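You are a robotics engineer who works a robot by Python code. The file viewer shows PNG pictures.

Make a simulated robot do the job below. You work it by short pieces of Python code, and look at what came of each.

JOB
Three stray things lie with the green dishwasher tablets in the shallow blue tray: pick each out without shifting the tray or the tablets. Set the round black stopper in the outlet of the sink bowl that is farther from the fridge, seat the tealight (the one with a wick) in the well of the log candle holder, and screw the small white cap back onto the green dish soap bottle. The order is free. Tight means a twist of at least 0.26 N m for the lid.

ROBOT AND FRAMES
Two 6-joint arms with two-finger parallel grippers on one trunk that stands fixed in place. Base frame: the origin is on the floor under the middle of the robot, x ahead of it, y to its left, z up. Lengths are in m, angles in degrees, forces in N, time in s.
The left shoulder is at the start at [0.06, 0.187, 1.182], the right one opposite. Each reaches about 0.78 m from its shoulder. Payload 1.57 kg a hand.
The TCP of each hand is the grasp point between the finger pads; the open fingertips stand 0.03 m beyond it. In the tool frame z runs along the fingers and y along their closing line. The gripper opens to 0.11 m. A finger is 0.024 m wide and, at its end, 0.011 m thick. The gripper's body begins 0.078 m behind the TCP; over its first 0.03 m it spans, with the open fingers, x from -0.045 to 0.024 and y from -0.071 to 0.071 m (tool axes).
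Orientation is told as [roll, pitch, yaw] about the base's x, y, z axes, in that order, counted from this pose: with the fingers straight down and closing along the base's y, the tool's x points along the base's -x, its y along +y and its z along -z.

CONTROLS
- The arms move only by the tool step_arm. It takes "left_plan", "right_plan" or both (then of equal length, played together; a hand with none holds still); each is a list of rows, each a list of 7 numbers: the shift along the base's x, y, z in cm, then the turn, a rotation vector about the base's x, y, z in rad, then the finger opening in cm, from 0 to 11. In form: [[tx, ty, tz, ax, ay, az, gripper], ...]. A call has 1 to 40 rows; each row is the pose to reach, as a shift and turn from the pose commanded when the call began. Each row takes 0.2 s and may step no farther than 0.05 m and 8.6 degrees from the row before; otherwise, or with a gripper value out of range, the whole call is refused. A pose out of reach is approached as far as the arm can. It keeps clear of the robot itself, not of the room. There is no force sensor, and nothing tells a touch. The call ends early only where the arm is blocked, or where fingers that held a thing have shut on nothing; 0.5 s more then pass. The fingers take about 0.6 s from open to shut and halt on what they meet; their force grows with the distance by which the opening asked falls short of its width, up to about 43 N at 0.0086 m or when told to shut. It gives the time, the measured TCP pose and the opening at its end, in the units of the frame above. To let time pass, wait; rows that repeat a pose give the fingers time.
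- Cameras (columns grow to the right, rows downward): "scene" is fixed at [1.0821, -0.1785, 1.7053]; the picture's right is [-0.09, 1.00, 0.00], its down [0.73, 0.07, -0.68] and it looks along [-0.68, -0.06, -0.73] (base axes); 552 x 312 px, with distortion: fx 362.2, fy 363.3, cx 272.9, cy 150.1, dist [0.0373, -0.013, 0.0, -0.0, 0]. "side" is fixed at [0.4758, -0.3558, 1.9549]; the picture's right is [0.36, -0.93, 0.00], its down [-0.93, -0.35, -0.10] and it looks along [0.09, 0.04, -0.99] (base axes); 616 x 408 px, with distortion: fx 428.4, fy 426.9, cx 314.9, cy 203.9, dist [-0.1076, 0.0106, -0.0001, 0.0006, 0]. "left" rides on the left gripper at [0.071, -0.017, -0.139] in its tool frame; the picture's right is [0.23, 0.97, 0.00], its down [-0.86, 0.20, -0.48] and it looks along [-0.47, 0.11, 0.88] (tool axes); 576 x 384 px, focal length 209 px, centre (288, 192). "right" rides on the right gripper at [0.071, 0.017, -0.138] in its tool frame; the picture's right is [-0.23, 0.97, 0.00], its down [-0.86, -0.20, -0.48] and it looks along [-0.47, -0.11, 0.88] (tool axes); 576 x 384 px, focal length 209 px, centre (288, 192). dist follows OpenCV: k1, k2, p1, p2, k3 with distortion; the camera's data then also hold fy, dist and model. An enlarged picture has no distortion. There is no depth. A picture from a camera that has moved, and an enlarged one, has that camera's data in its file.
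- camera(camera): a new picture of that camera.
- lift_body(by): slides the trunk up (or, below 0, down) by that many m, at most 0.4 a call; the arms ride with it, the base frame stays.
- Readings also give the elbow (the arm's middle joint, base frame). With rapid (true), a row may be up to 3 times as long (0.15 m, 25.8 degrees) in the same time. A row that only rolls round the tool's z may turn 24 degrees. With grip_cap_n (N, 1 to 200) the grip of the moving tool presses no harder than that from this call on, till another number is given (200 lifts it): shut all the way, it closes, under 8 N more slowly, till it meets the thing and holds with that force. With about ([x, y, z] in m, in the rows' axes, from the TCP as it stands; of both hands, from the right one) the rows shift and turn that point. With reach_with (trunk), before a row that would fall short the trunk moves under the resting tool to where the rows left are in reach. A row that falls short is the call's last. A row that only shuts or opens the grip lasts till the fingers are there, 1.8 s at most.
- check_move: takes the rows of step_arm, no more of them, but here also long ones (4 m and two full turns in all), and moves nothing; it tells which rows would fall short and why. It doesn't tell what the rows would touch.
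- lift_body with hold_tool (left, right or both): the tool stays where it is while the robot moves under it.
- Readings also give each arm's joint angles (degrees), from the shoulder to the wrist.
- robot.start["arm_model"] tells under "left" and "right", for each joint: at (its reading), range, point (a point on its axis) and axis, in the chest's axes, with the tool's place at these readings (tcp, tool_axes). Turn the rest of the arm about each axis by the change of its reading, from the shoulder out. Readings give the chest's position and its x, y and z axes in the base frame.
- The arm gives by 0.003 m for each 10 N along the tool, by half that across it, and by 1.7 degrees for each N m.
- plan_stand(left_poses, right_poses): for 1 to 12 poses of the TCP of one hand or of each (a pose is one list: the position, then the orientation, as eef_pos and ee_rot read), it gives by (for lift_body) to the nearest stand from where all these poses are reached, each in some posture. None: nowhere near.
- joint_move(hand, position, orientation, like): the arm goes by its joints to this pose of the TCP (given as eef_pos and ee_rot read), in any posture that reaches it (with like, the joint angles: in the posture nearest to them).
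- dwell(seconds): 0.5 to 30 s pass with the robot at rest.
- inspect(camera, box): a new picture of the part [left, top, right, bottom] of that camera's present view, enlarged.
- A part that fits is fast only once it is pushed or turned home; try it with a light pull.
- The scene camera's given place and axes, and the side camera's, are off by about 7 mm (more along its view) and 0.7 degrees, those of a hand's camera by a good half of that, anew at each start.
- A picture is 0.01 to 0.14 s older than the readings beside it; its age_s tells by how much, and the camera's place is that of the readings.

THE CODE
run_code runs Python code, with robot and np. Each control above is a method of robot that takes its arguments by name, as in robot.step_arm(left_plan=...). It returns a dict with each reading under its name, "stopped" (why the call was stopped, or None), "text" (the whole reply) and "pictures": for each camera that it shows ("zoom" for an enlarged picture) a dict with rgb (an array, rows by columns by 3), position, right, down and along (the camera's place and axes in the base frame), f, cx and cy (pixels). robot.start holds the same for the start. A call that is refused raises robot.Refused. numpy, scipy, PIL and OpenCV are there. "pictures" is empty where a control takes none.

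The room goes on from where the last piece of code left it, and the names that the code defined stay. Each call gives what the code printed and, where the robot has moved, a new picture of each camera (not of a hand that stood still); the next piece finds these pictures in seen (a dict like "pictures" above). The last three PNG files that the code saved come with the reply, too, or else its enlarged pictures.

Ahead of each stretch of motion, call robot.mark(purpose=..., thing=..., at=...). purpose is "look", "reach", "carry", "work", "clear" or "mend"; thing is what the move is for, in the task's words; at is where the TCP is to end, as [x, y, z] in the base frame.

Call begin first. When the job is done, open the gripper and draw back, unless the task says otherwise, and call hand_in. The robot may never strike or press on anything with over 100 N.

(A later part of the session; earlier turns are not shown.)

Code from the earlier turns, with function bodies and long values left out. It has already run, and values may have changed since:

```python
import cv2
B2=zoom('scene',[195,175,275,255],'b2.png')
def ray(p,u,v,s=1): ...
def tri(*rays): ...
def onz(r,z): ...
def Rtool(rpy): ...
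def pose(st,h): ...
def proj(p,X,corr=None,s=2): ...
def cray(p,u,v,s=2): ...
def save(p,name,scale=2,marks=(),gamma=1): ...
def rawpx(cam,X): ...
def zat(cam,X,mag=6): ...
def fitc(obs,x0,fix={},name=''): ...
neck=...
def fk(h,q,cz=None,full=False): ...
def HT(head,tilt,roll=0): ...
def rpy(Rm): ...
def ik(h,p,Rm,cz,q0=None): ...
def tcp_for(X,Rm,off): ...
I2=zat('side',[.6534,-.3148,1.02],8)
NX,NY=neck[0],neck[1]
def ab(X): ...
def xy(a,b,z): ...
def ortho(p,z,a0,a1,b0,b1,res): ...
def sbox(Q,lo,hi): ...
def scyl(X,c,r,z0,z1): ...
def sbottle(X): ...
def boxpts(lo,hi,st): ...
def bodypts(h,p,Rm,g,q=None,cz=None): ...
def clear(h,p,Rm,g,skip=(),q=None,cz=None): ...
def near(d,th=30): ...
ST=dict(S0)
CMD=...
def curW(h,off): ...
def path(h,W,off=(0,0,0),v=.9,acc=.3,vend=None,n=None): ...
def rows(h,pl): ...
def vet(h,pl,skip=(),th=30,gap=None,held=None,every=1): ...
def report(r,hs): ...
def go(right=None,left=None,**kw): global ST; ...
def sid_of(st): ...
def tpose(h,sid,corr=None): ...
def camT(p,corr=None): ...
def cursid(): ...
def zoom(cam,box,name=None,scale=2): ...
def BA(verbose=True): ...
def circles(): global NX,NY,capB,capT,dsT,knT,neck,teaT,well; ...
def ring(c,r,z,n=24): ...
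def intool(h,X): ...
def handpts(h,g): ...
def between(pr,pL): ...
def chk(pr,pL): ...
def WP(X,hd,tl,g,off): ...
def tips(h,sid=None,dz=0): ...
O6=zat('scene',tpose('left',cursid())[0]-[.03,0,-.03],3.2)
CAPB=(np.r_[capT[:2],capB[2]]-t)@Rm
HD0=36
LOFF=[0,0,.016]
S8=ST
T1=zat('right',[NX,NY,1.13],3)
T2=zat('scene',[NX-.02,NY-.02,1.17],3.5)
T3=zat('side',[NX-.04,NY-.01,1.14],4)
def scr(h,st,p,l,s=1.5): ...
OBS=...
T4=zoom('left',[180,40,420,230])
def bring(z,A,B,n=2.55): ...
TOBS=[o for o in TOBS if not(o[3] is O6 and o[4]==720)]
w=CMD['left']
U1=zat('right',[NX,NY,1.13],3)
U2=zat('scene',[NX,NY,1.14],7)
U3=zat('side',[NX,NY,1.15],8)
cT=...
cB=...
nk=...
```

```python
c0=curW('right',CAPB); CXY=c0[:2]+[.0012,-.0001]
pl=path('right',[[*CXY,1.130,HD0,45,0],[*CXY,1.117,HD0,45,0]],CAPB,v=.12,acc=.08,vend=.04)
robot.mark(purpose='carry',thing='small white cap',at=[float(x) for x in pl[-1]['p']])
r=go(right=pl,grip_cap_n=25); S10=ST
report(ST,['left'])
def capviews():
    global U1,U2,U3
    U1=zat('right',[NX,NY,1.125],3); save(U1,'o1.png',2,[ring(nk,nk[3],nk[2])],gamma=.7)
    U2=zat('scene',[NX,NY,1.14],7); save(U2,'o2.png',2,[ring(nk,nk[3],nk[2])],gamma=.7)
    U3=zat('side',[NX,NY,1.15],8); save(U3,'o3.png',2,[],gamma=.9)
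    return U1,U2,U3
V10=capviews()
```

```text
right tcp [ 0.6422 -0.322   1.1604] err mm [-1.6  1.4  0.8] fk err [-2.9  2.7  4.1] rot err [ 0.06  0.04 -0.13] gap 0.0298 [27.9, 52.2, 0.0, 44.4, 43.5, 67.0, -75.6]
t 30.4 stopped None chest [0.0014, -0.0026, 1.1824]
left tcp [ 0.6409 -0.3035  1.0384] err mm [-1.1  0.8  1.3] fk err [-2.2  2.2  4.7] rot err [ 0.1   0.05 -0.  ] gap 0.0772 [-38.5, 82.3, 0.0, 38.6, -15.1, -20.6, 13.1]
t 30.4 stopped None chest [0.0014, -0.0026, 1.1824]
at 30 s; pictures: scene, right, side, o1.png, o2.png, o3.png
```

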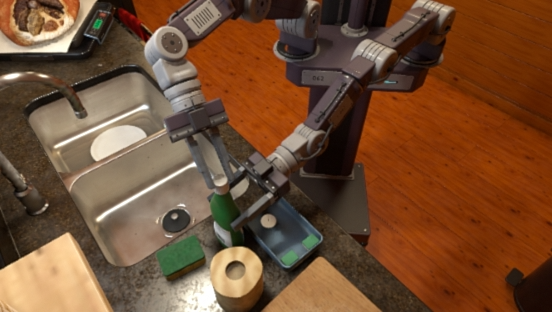

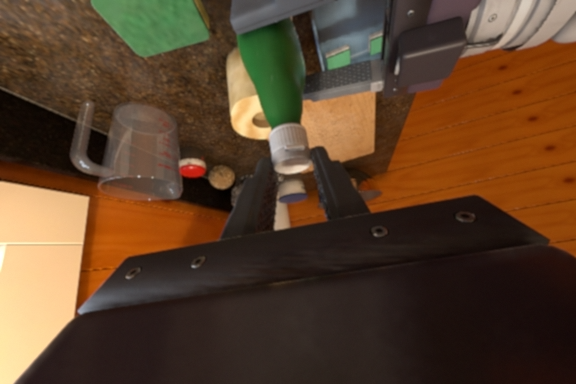

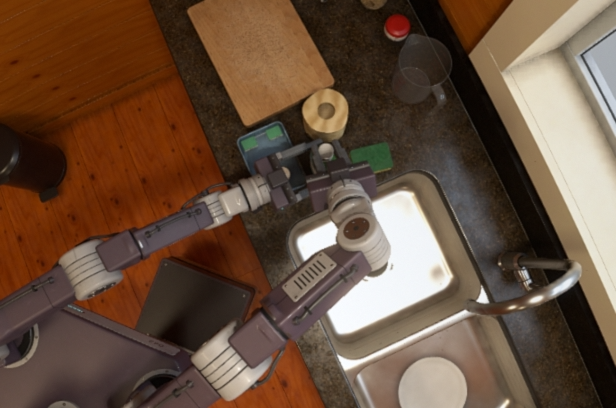

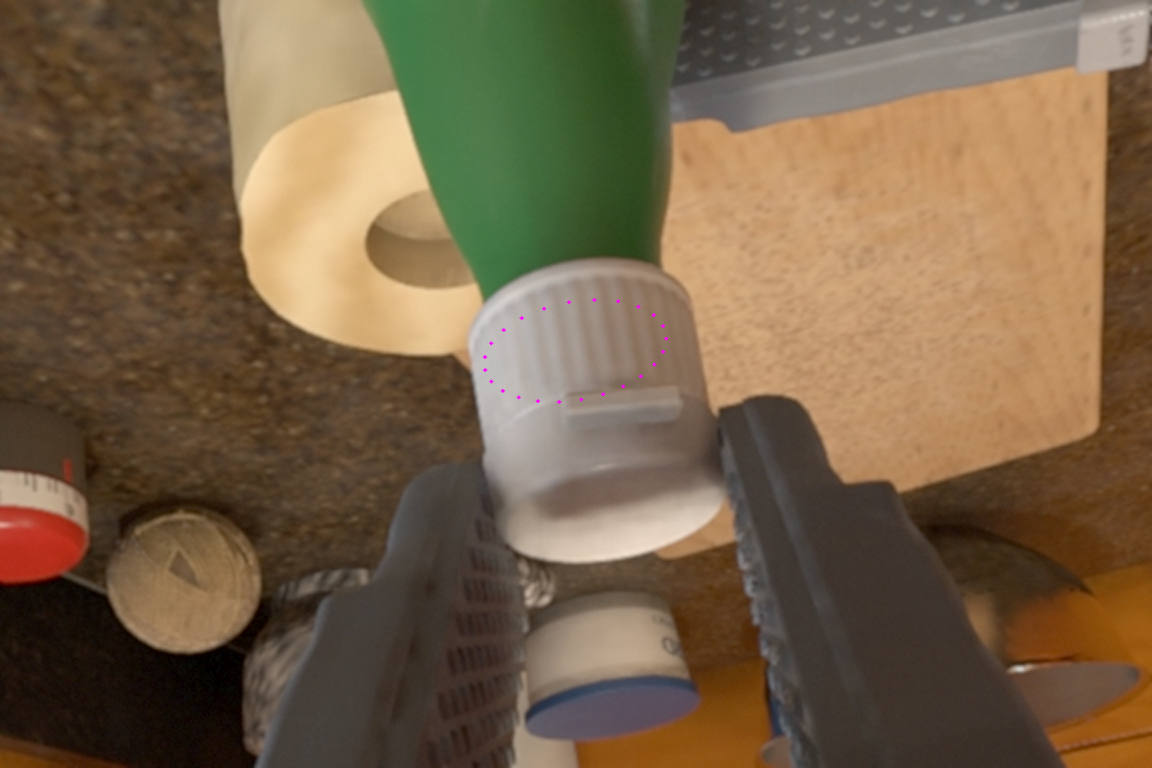

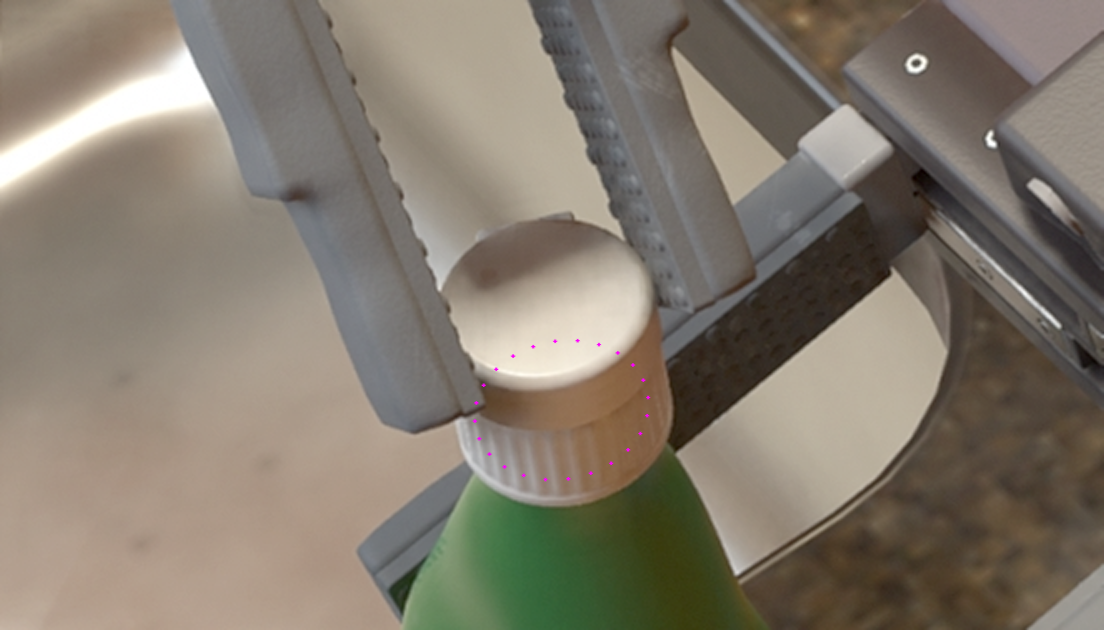

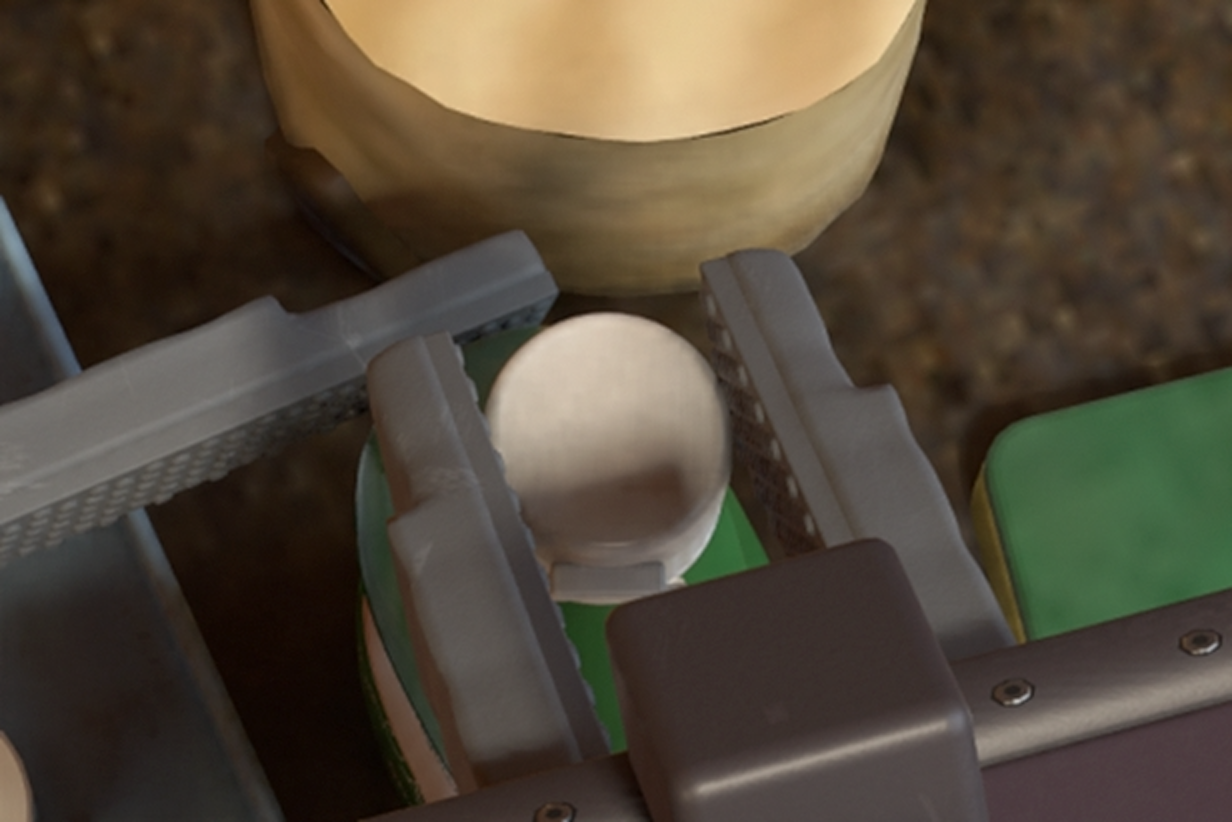

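```python
HD1=-62
pl=path('right',[[*CXY,1.1162,HD1,45,0]],CAPB,v=.75,acc=.2)
print(len(pl)); chk(pl,[CMD['left']]); between(pl,[CMD['left']])
robot.mark(purpose='work',thing='small white cap',at=[float(x) for x in pl[-1]['p']])
r=go(right=pl); S11=ST
report(ST,['left'])
V11=capviews()
```

```text
19
every row is in reach
between arms [66, 66, 66, 67, 68, 69, 69, 69, 70, 71, 73, 68, 66, 66, 70, 76, 74, 74, 73]
right tcp [ 0.6473 -0.3034  1.1603] err mm [-0.6  0.2  1.5] fk err [-2.5  2.   2.7] rot err [-0.17  0.31 -0.15] gap 0.0298 [-4.3, 55.0, 0.0, 39.1, -43.5, 70.6, 75.6]
t 34.4 stopped None chest [0.0017, -0.0013, 1.1809]
left tcp [ 0.6408 -0.3033  1.0383] err mm [-1.2  1.   1.2] fk err [-2.4  2.4  1.9] rot err [-0.03  0.03  0.1 ] gap 0.0772 [-38.5, 82.4, 0.0, 38.6, -15.1, -20.6, 13.2]
t 34.4 stopped None chest [0.0017, -0.0013, 1.1809]
at 34 s; pictures: scene, right, side, o1.png, o2.png, o3.png
```

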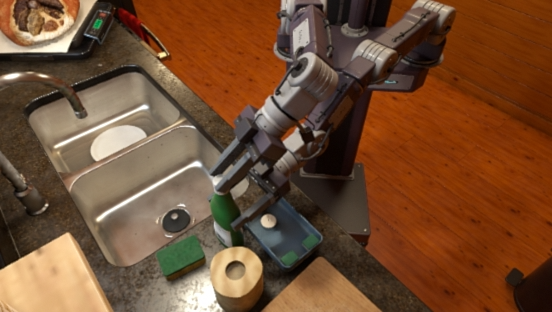

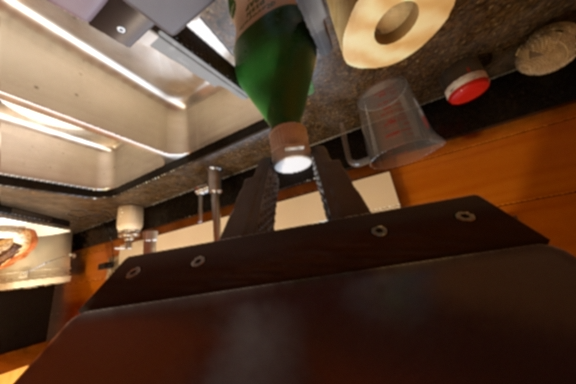

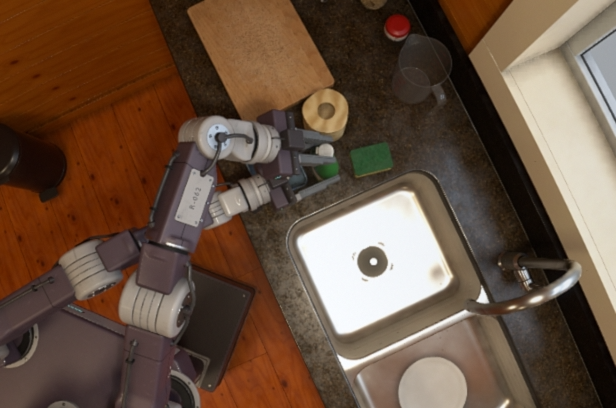

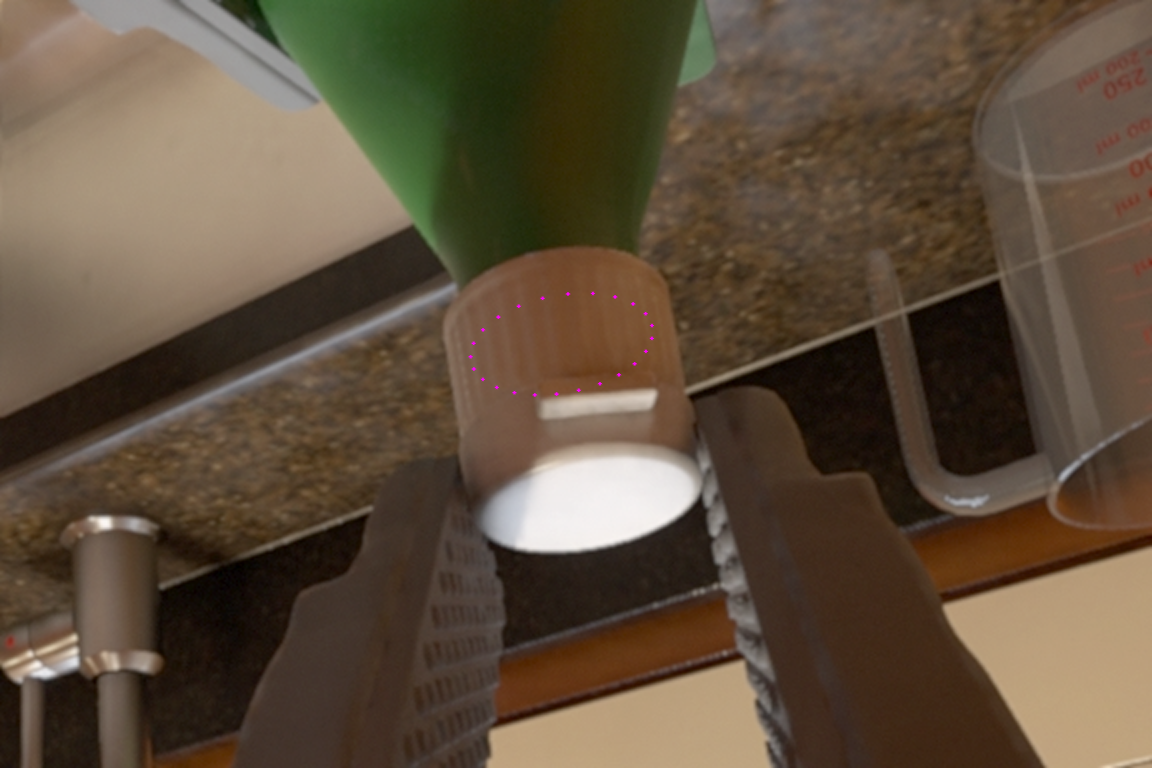

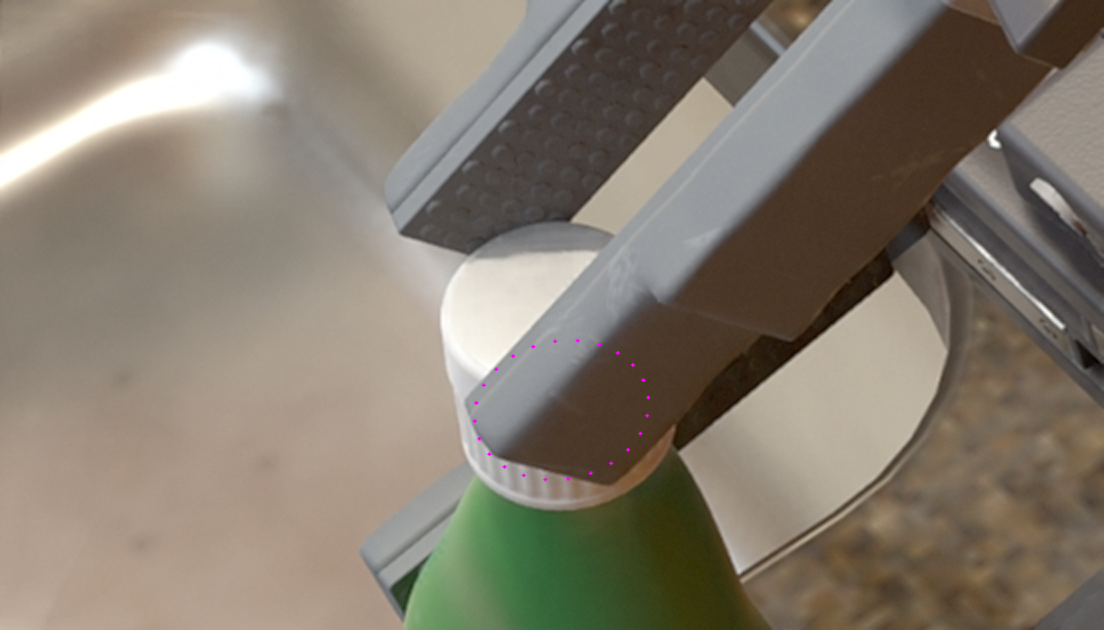

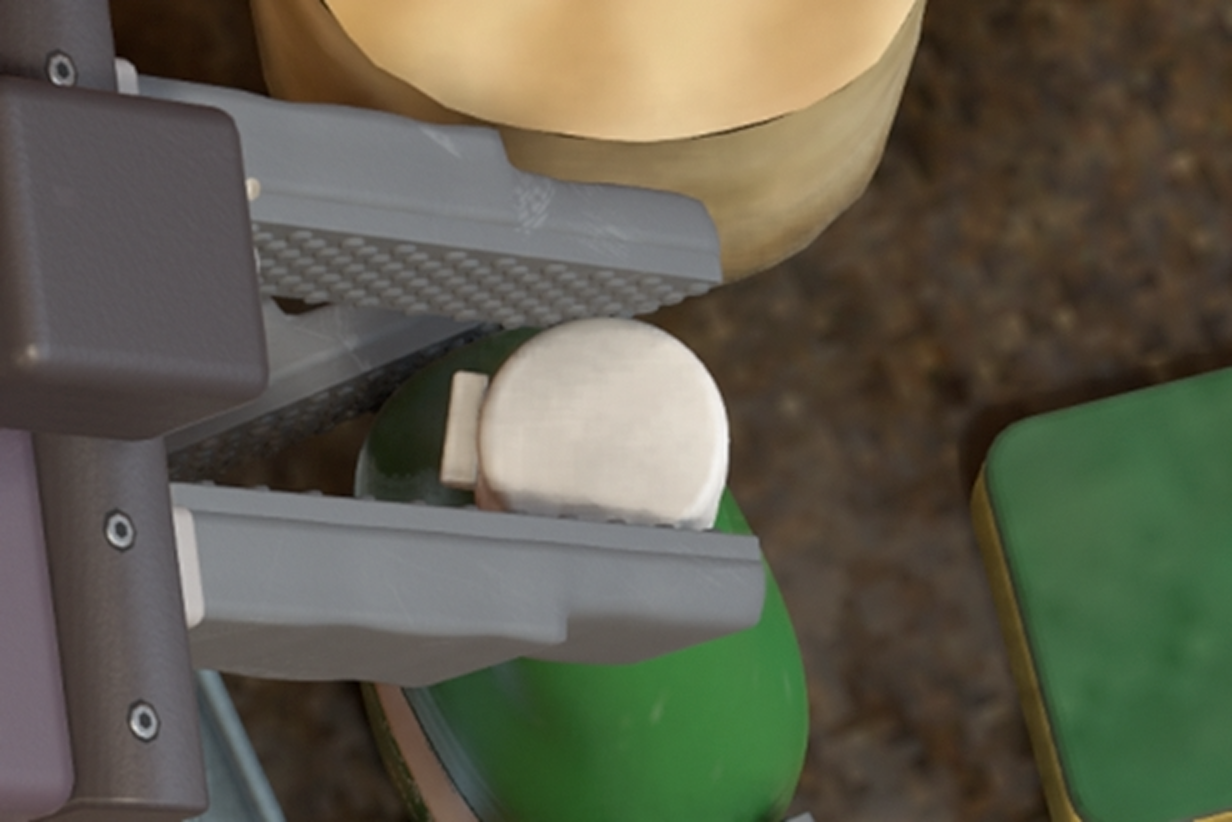

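```python
def regrip(hd,xy_,z):
    w=CMD['right']; save_=dict(w)
    CMD['right']=dict(w,g=.054)
    pl=[dict(CMD['right'])]+path('right',[[*xy_,z,hd,45,.054]],CAPB,v=.9,acc=.3)
    CMD['right']=save_
    return pl+[dict(pl[-1],g=.046),dict(pl[-1],g=0.)]
tabd=np.array([np.cos(np.radians(103)),np.sin(np.radians(103))])
CXY=np.array([nk[0]+.0008,nk[1]-.0003])
pl=regrip(13,CXY+.0008*tabd,1.111)
print([near(clear('right',w['p'],HT(w['hd'],w['tl']),max(w['g'],.03))) for w in pl[::3]])
r=go(right=pl); S12=ST
report(ST,['left'])
V12=capviews()
```

```text
[{'bottle': 17.6}, {'bottle': 17.2}, {'bottle': 16.5}, {'bottle': 15.9}, {'bottle': 15.5}, {'bottle': 6.3}]
right tcp [ 0.6387 -0.3167  1.154 ] err mm [-2.4  1.3  0.4] fk err [-2.6  2.1  1. ] rot err [-0.05  0.19  0.1 ] gap 0.0334 [22.1, 36.9, 0.0, 75.0, 42.5, 36.9, -62.9]
t 40.0 stopped None chest [0.0015, -0.0014, 1.1809]
left tcp [ 0.6408 -0.3037  1.0384] err mm [-1.2  0.6  1.3] fk err [-2.7  1.3  2.7] rot err [ 0.05 -0.05  0.09] gap 0.0772 [-38.6, 82.5, 0.0, 38.3, -15.0, -20.5, 13.0]
t 40.0 stopped None chest [0.0015, -0.0014, 1.1809]
at 40 s; pictures: scene, right, side, o1.png, o2.png, o3.png
```

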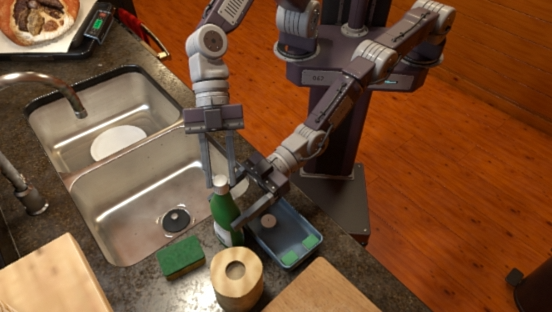

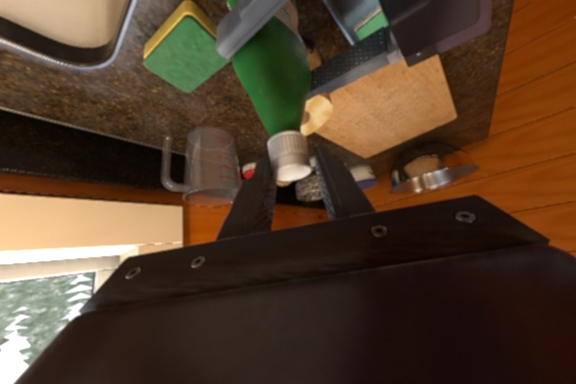

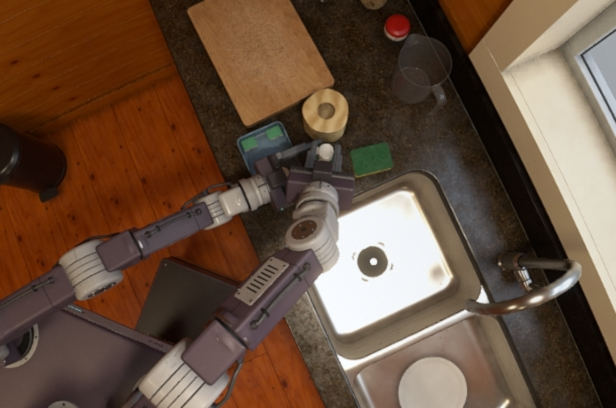

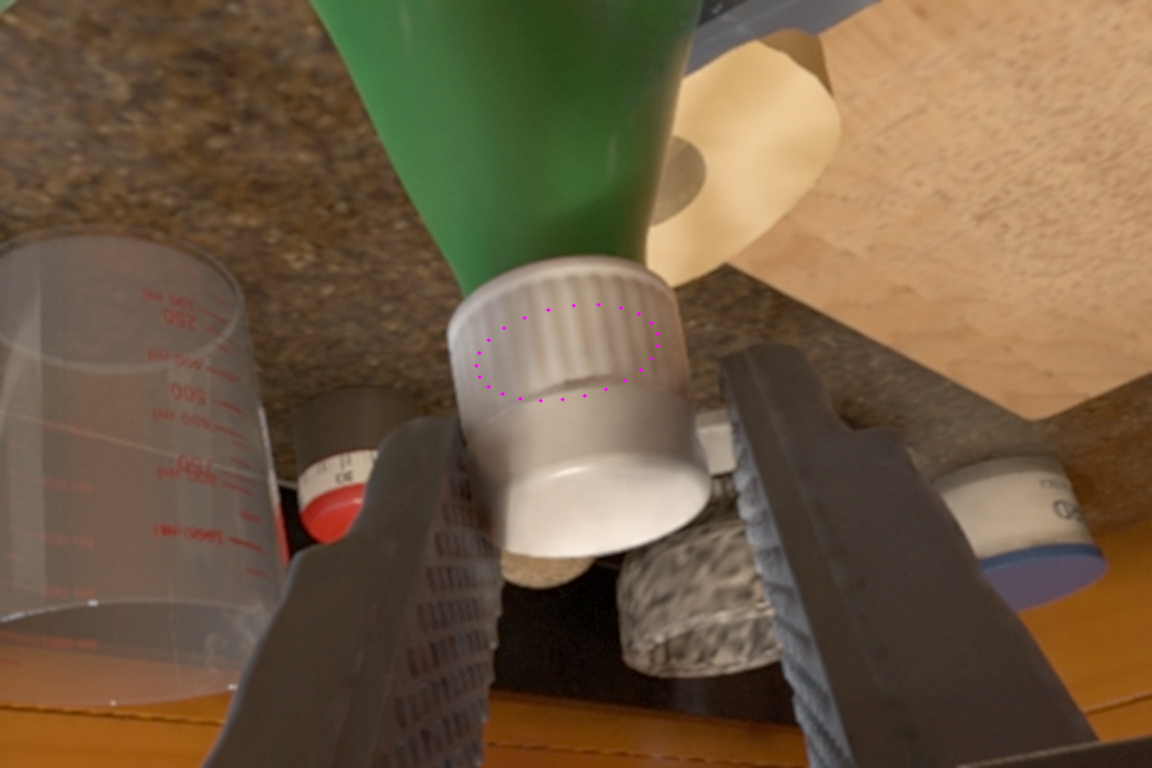

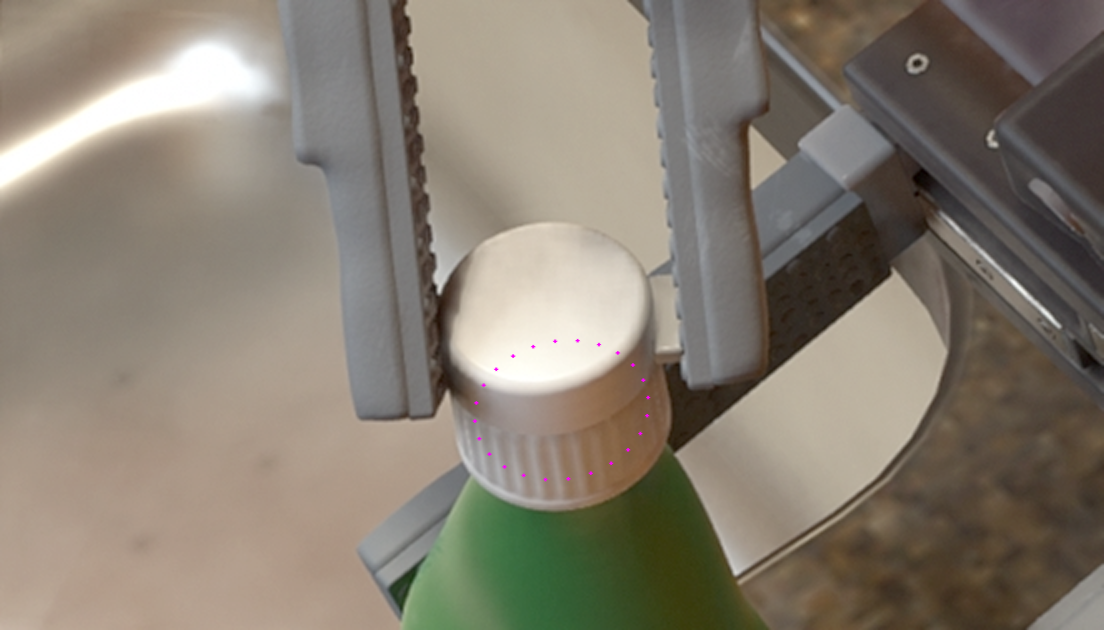

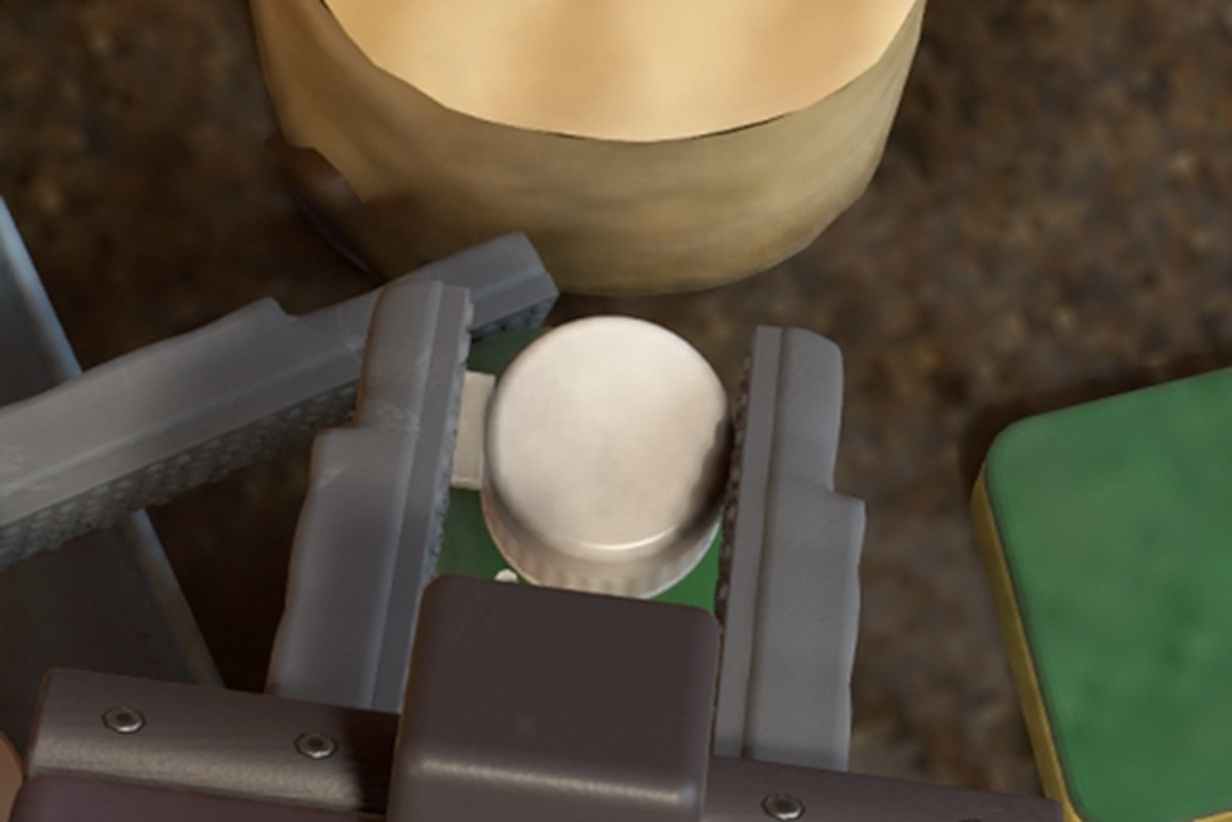

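```python
OFF2=CAPB+[0,-.0021,0]
print(curW('right',OFF2),CXY)
pl=path('right',[[*CXY,1.1098,HD1,45,0]],OFF2,v=.75,acc=.2)
r=go(right=pl); S13=ST
report(ST,['left'])
V13=capviews()
```

```text
[ 0.6546 -0.3168  1.111  13.     45.      0.    ] [ 0.6543 -0.3155]
right tcp [ 0.6486 -0.3034  1.1539] err mm [-1.  -0.6  1.5] fk err [-2.6  0.9  1.9] rot err [ 0.01  0.41 -0.05] gap 0.0334 [-4.2, 55.7, 0.0, 39.2, -43.5, 70.0, 75.9]
t 43.5 stopped None chest [0.002, -0.0013, 1.1809]
left tcp [ 0.6408 -0.3036  1.0383] err mm [-1.2  0.7  1.2] fk err [-2.5  2.   3.2] rot err [-0.03  0.16 -0.09] gap 0.0772 [-38.5, 82.3, 0.0, 38.7, -15.2, -20.8, 13.3]
t 43.5 stopped None chest [0.002, -0.0013, 1.1809]
at 44 s; pictures: scene, right, side, o1.png, o2.png, o3.png
```

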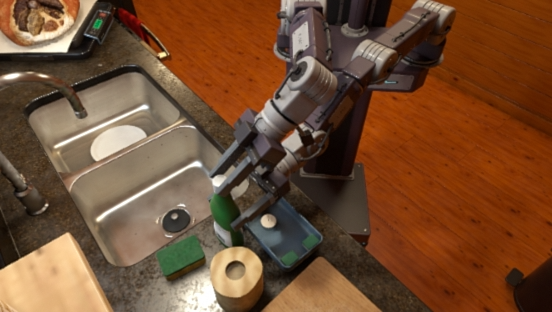

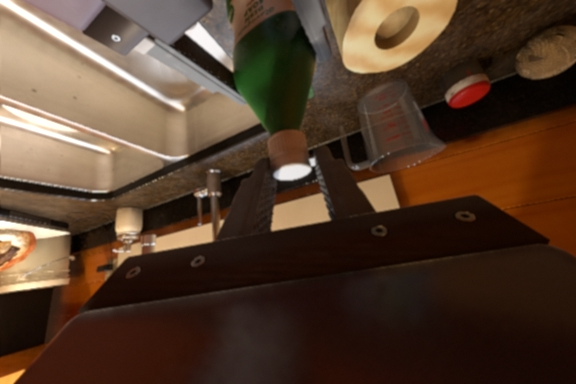

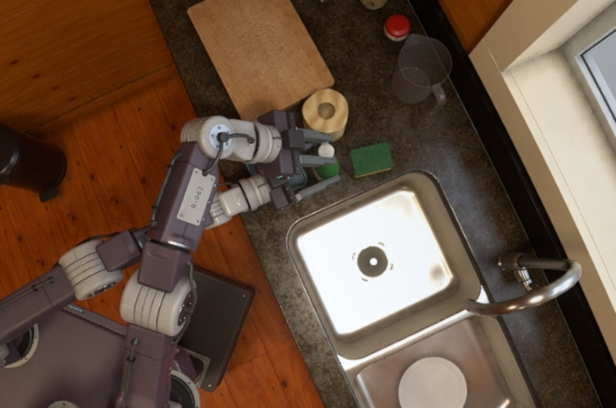

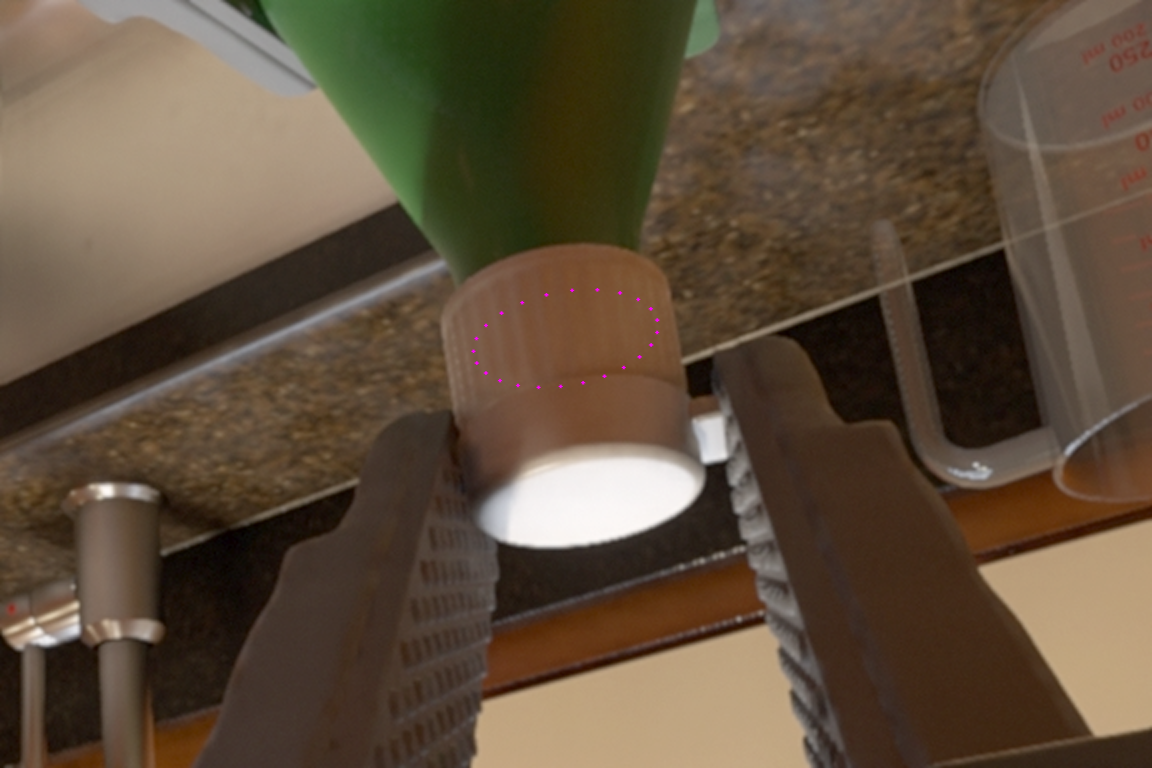

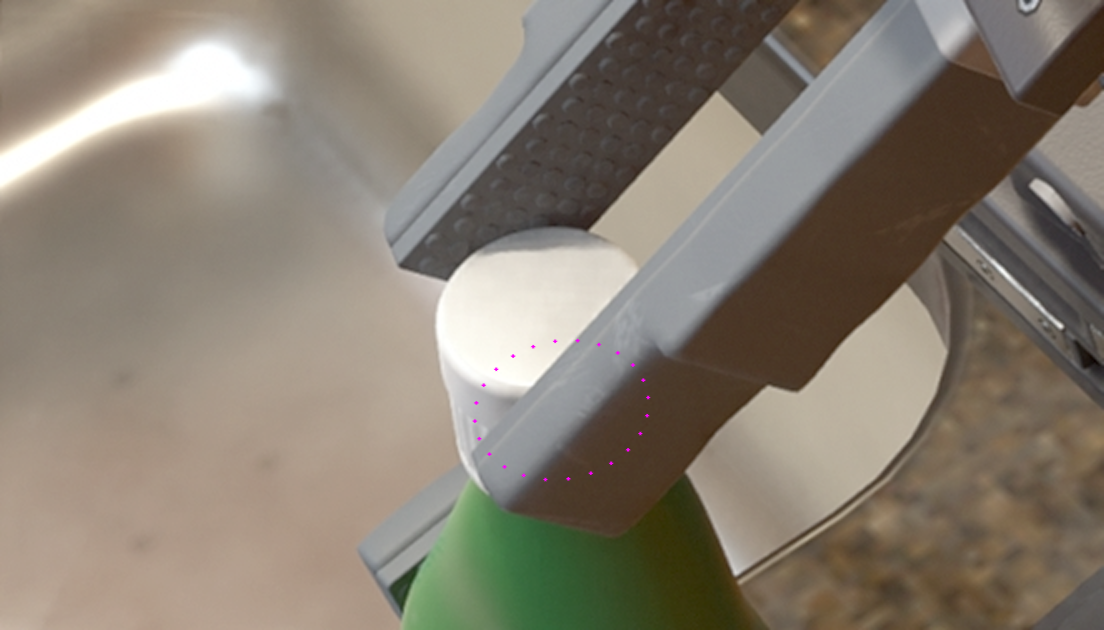

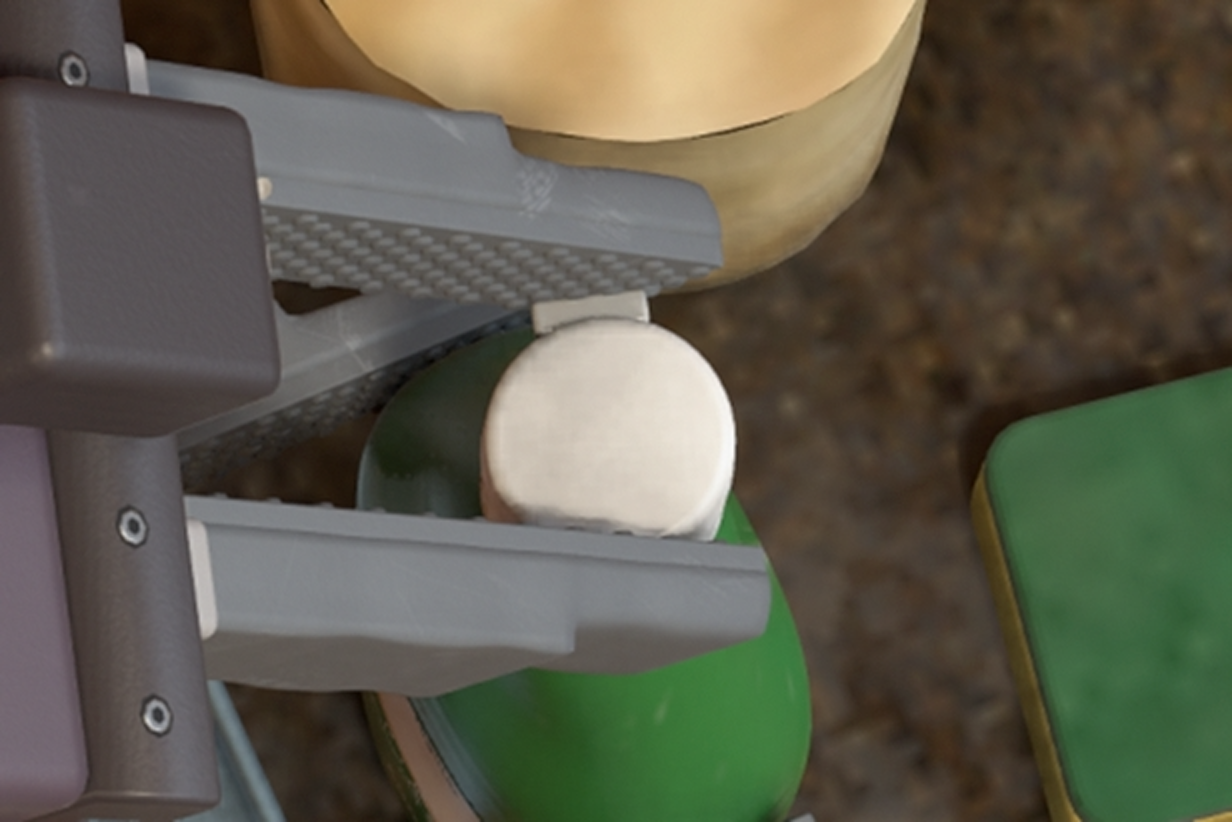

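```python
pl=regrip(HD0,CXY,1.110)
r=go(right=pl,grip_cap_n=18); S14=ST
V14=capviews()
pl=path('right',[[*CXY,1.1088,HD1,45,0]],CAPB,v=.75,acc=.2)
r=go(right=pl); S15=ST
report(ST,['left'])
V15=capviews()
```

```text
right tcp [ 0.6436 -0.3244  1.1528] err mm [-0.  -0.8  0.2] fk err [-2.4  1.7  3.6] rot err [0.23 0.29 0.25] gap 0.0301 [28.1, 53.0, 0.0, 44.5, 44.0, 66.8, -76.7]
t 49.3 stopped None chest [0.002, -0.0017, 1.182]
right tcp [ 0.6475 -0.3034  1.1513] err mm [-0.3  0.4 -0.1] fk err [-2.5  0.9  3.2] rot err [-0.33 -0.02  0.26] gap 0.0303 [-4.2, 54.1, 0.0, 42.9, -44.5, 68.1, 77.6]
t 53.4 stopped None chest [0.0029, 0.0012, 1.1819]
left tcp [ 0.6403 -0.3023  1.0388] err mm [-1.7  2.   1.7] fk err [-3.   2.6  3.3] rot err [-0.25 -0.04 -0.39] gap 0.0772 [-38.3, 82.2, 0.0, 39.1, -16.6, -21.2, 14.5]
t 53.4 stopped None chest [0.0029, 0.0012, 1.1819]
at 53 s; pictures: scene, right, side, o1.png, o2.png, o3.png
```

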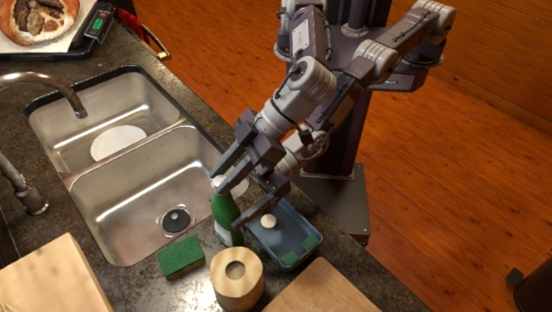

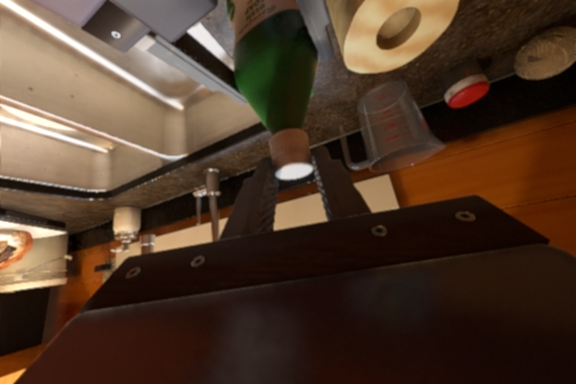

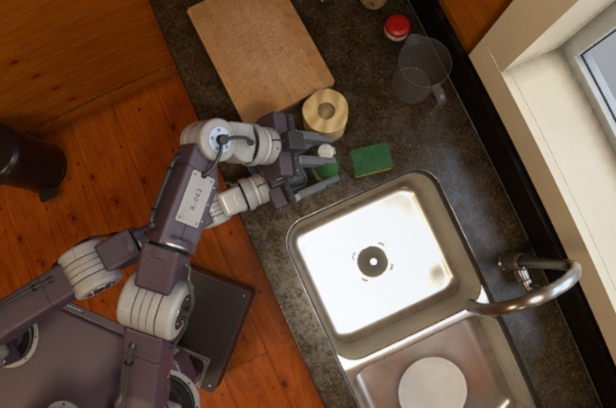

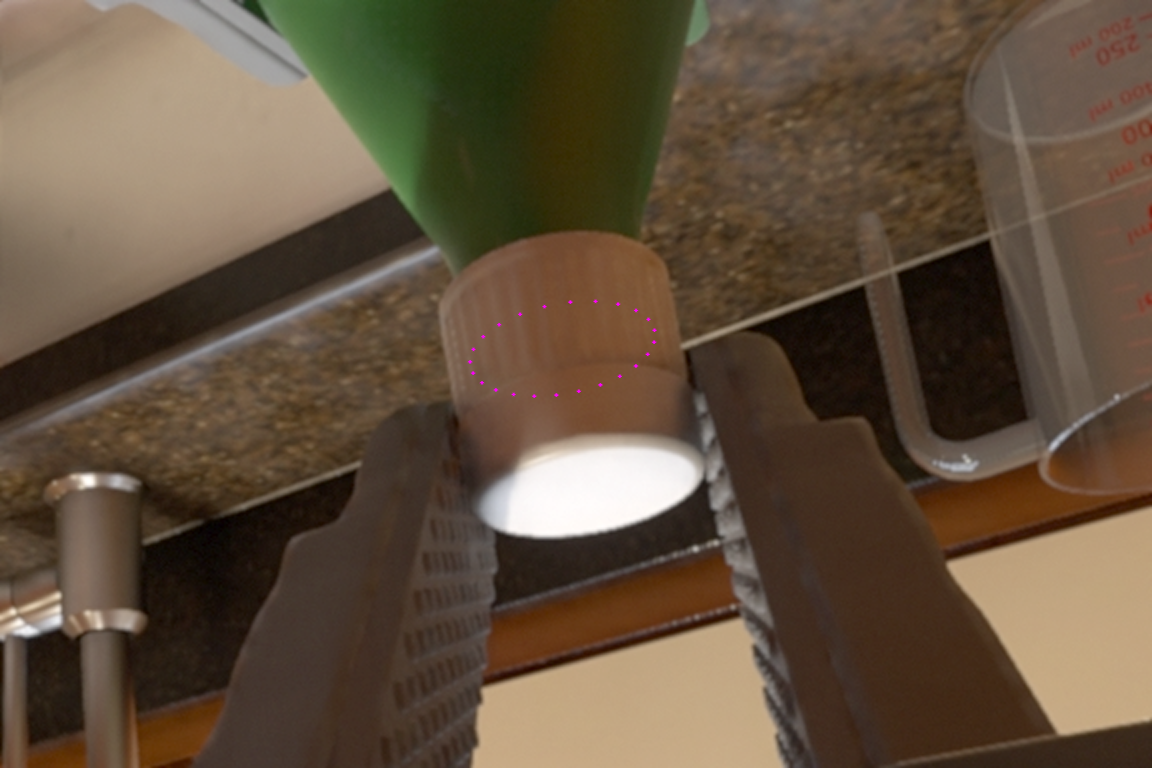

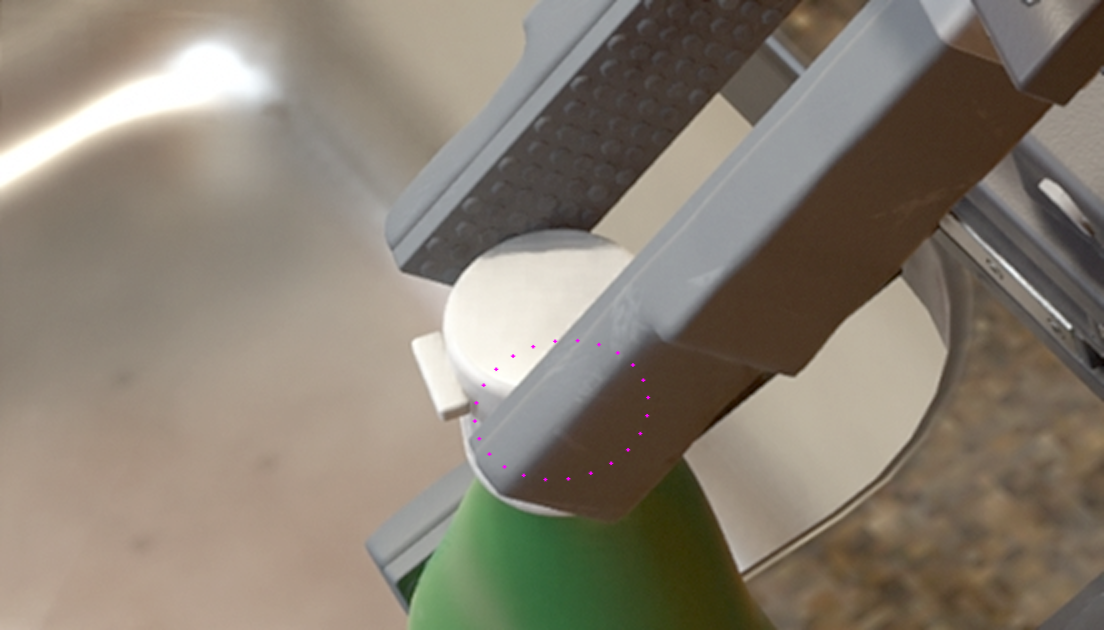

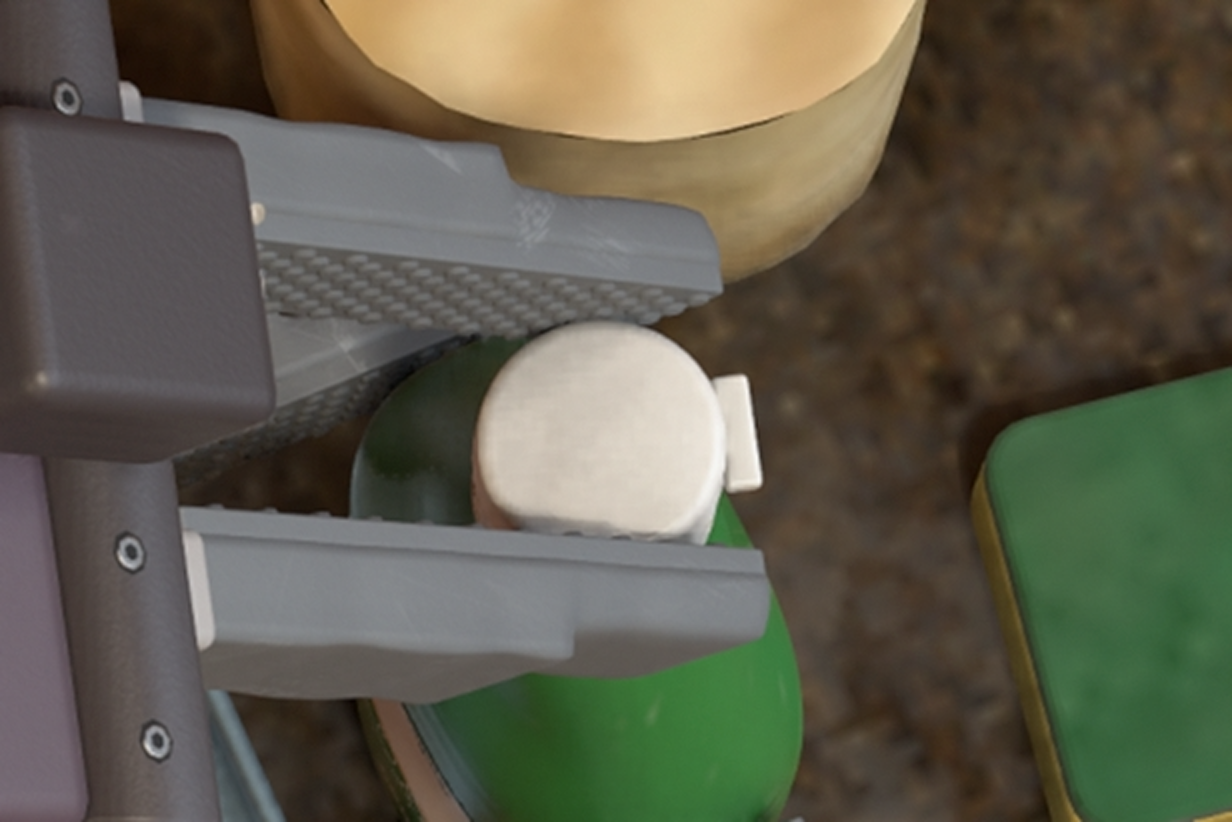

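```python
def blob(p,u,v,r=20):
    a=cv2.resize(p['rgb'],None,fx=2,fy=2,interpolation=cv2.INTER_CUBIC); return cv2.cvtColor(a,cv2.COLOR_RGB2GRAY).astype(np.float32)
def track(p0,p1,u,v,r=18,s=45):
    g0=blob(p0,0,0); g1=blob(p1,0,0)
    T=g0[v-r:v+r,u-r:u+r]; u0=max(0,u-r-s); v0=max(0,v-r-s)
    M=cv2.matchTemplate(g1[v0:v+r+s,u0:u+r+s],T,cv2.TM_CCOEFF_NORMED); _,m,_,(x,y)=cv2.minMaxLoc(M)
    f=lambda a,b,c:(a-c)/(2*(a-2*b+c))
    return u0+x+r+f(*M[y,x-1:x+2]),v0+y+r+f(*M[y-1:y+2,x]),m
def yaw_side(V,st,a=(73,70),b=(156,716)):
    t,Rm=pose(st,'right'); z=(t+Rm@[-.0235,0,-.0875])[2]
    A=onz(cray(V[2],*track(V13[2],V[2],*a)[:2]),z); B=onz(cray(V[2],*track(V13[2],V[2],*b)[:2]),z)
    return np.degrees(np.arctan2(*(A-B)[[1,0]]))-90
for V,st in((V11,S11),(V13,S13),(V15,S15)): print(yaw_side(V,st))
def tabdir(V,a,b,z=1.137):
    A=onz(cray(V[2],*a),z);B=onz(cray(V[2],*b),z); return np.degrees(np.arctan2(*(A-B)[[1,0]]))-90
print(tabdir(V13,(533,305),(645,292)),tabdir(V15,(747,376),(762,489)))
for hd in(-66,-68,-70,-72):
    w=WP([*CXY,1.1088],hd,45,0,CAPB); print(hd,ik('right',w['p'],HT(hd,45),1.181,ST['right_joint angles'])); chk([w],[CMD['left']]); between([w],[CMD['left']])
```

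```text
-61.974585094912484
-61.85461409333923
-61.256051600897564
27.498402820905937 -62.13092054959056
-66 (array([ -4.5,  63.2,   0. ,  24.7, -43. ,  77.9,  74.4]), 0.0)
every row is in reach
between arms [67]
-68 (array([ -4.7,  67.9,   0. ,  15. , -42.9,  82.5,  72.7]), 0.0024)
every row is in reach
between arms [51]
-70 (array([ -4.9,  68.1,   0. ,  15. , -43.5,  83.1,  74.4]), 0.0062)
every row is in reach
between arms [50]
-72 (array([ -5.1,  68.2,   0. ,  15. , -43.9,  83.6,  76.1]), 0.01)
right hand would fall short: row 1 (row 1: the arm is stretched; short by 0.001 m and 5.0 degrees; the last pose is in reach with the trunk moved by 0.1 m; with reach_with the robot looks for a place from which the rows are in reach)
between arms [48]
at 53 s; pictures: scene, side
```

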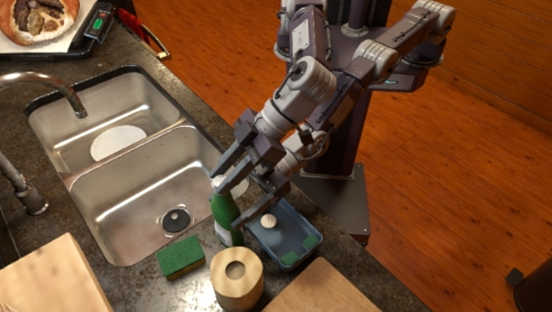

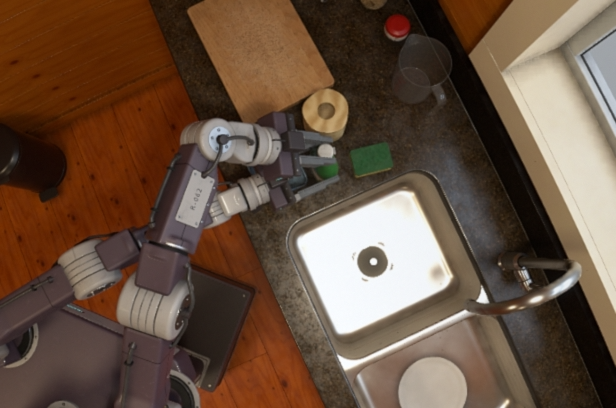

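```python
w=CMD['right']
pl=[dict(w)]+path('right',[[*CXY,1.1086,-66.5,45,0]],CAPB,v=.15,acc=.1)
r=go(right=pl,grip_cap_n=36); S16=ST
report(ST,['left'])
V16=capviews()
print(yaw_side(V16,S16))
```

```text
right tcp [ 0.6477 -0.3035  1.1527] err mm [-1.  -0.1  1.5] fk err [-1.9  0.9  3.2] rot err [-0.3   0.18  0.62] gap 0.0301 [-4.7, 61.7, 0.0, 27.4, -43.4, 77.1, 75.3]
t 54.8 stopped None chest [0.0033, 0.001, 1.1819]
left tcp [ 0.6408 -0.3023  1.0388] err mm [-1.2  2.   1.7] fk err [-2.6  2.7  4.3] rot err [-0.22  0.07 -0.48] gap 0.0772 [-38.2, 82.2, 0.0, 39.0, -17.2, -21.3, 15.1]
t 54.8 stopped None chest [0.0033, 0.001, 1.1819]
-65.83116926871269
at 55 s; pictures: scene, right, side, o1.png, o2.png, o3.png
```

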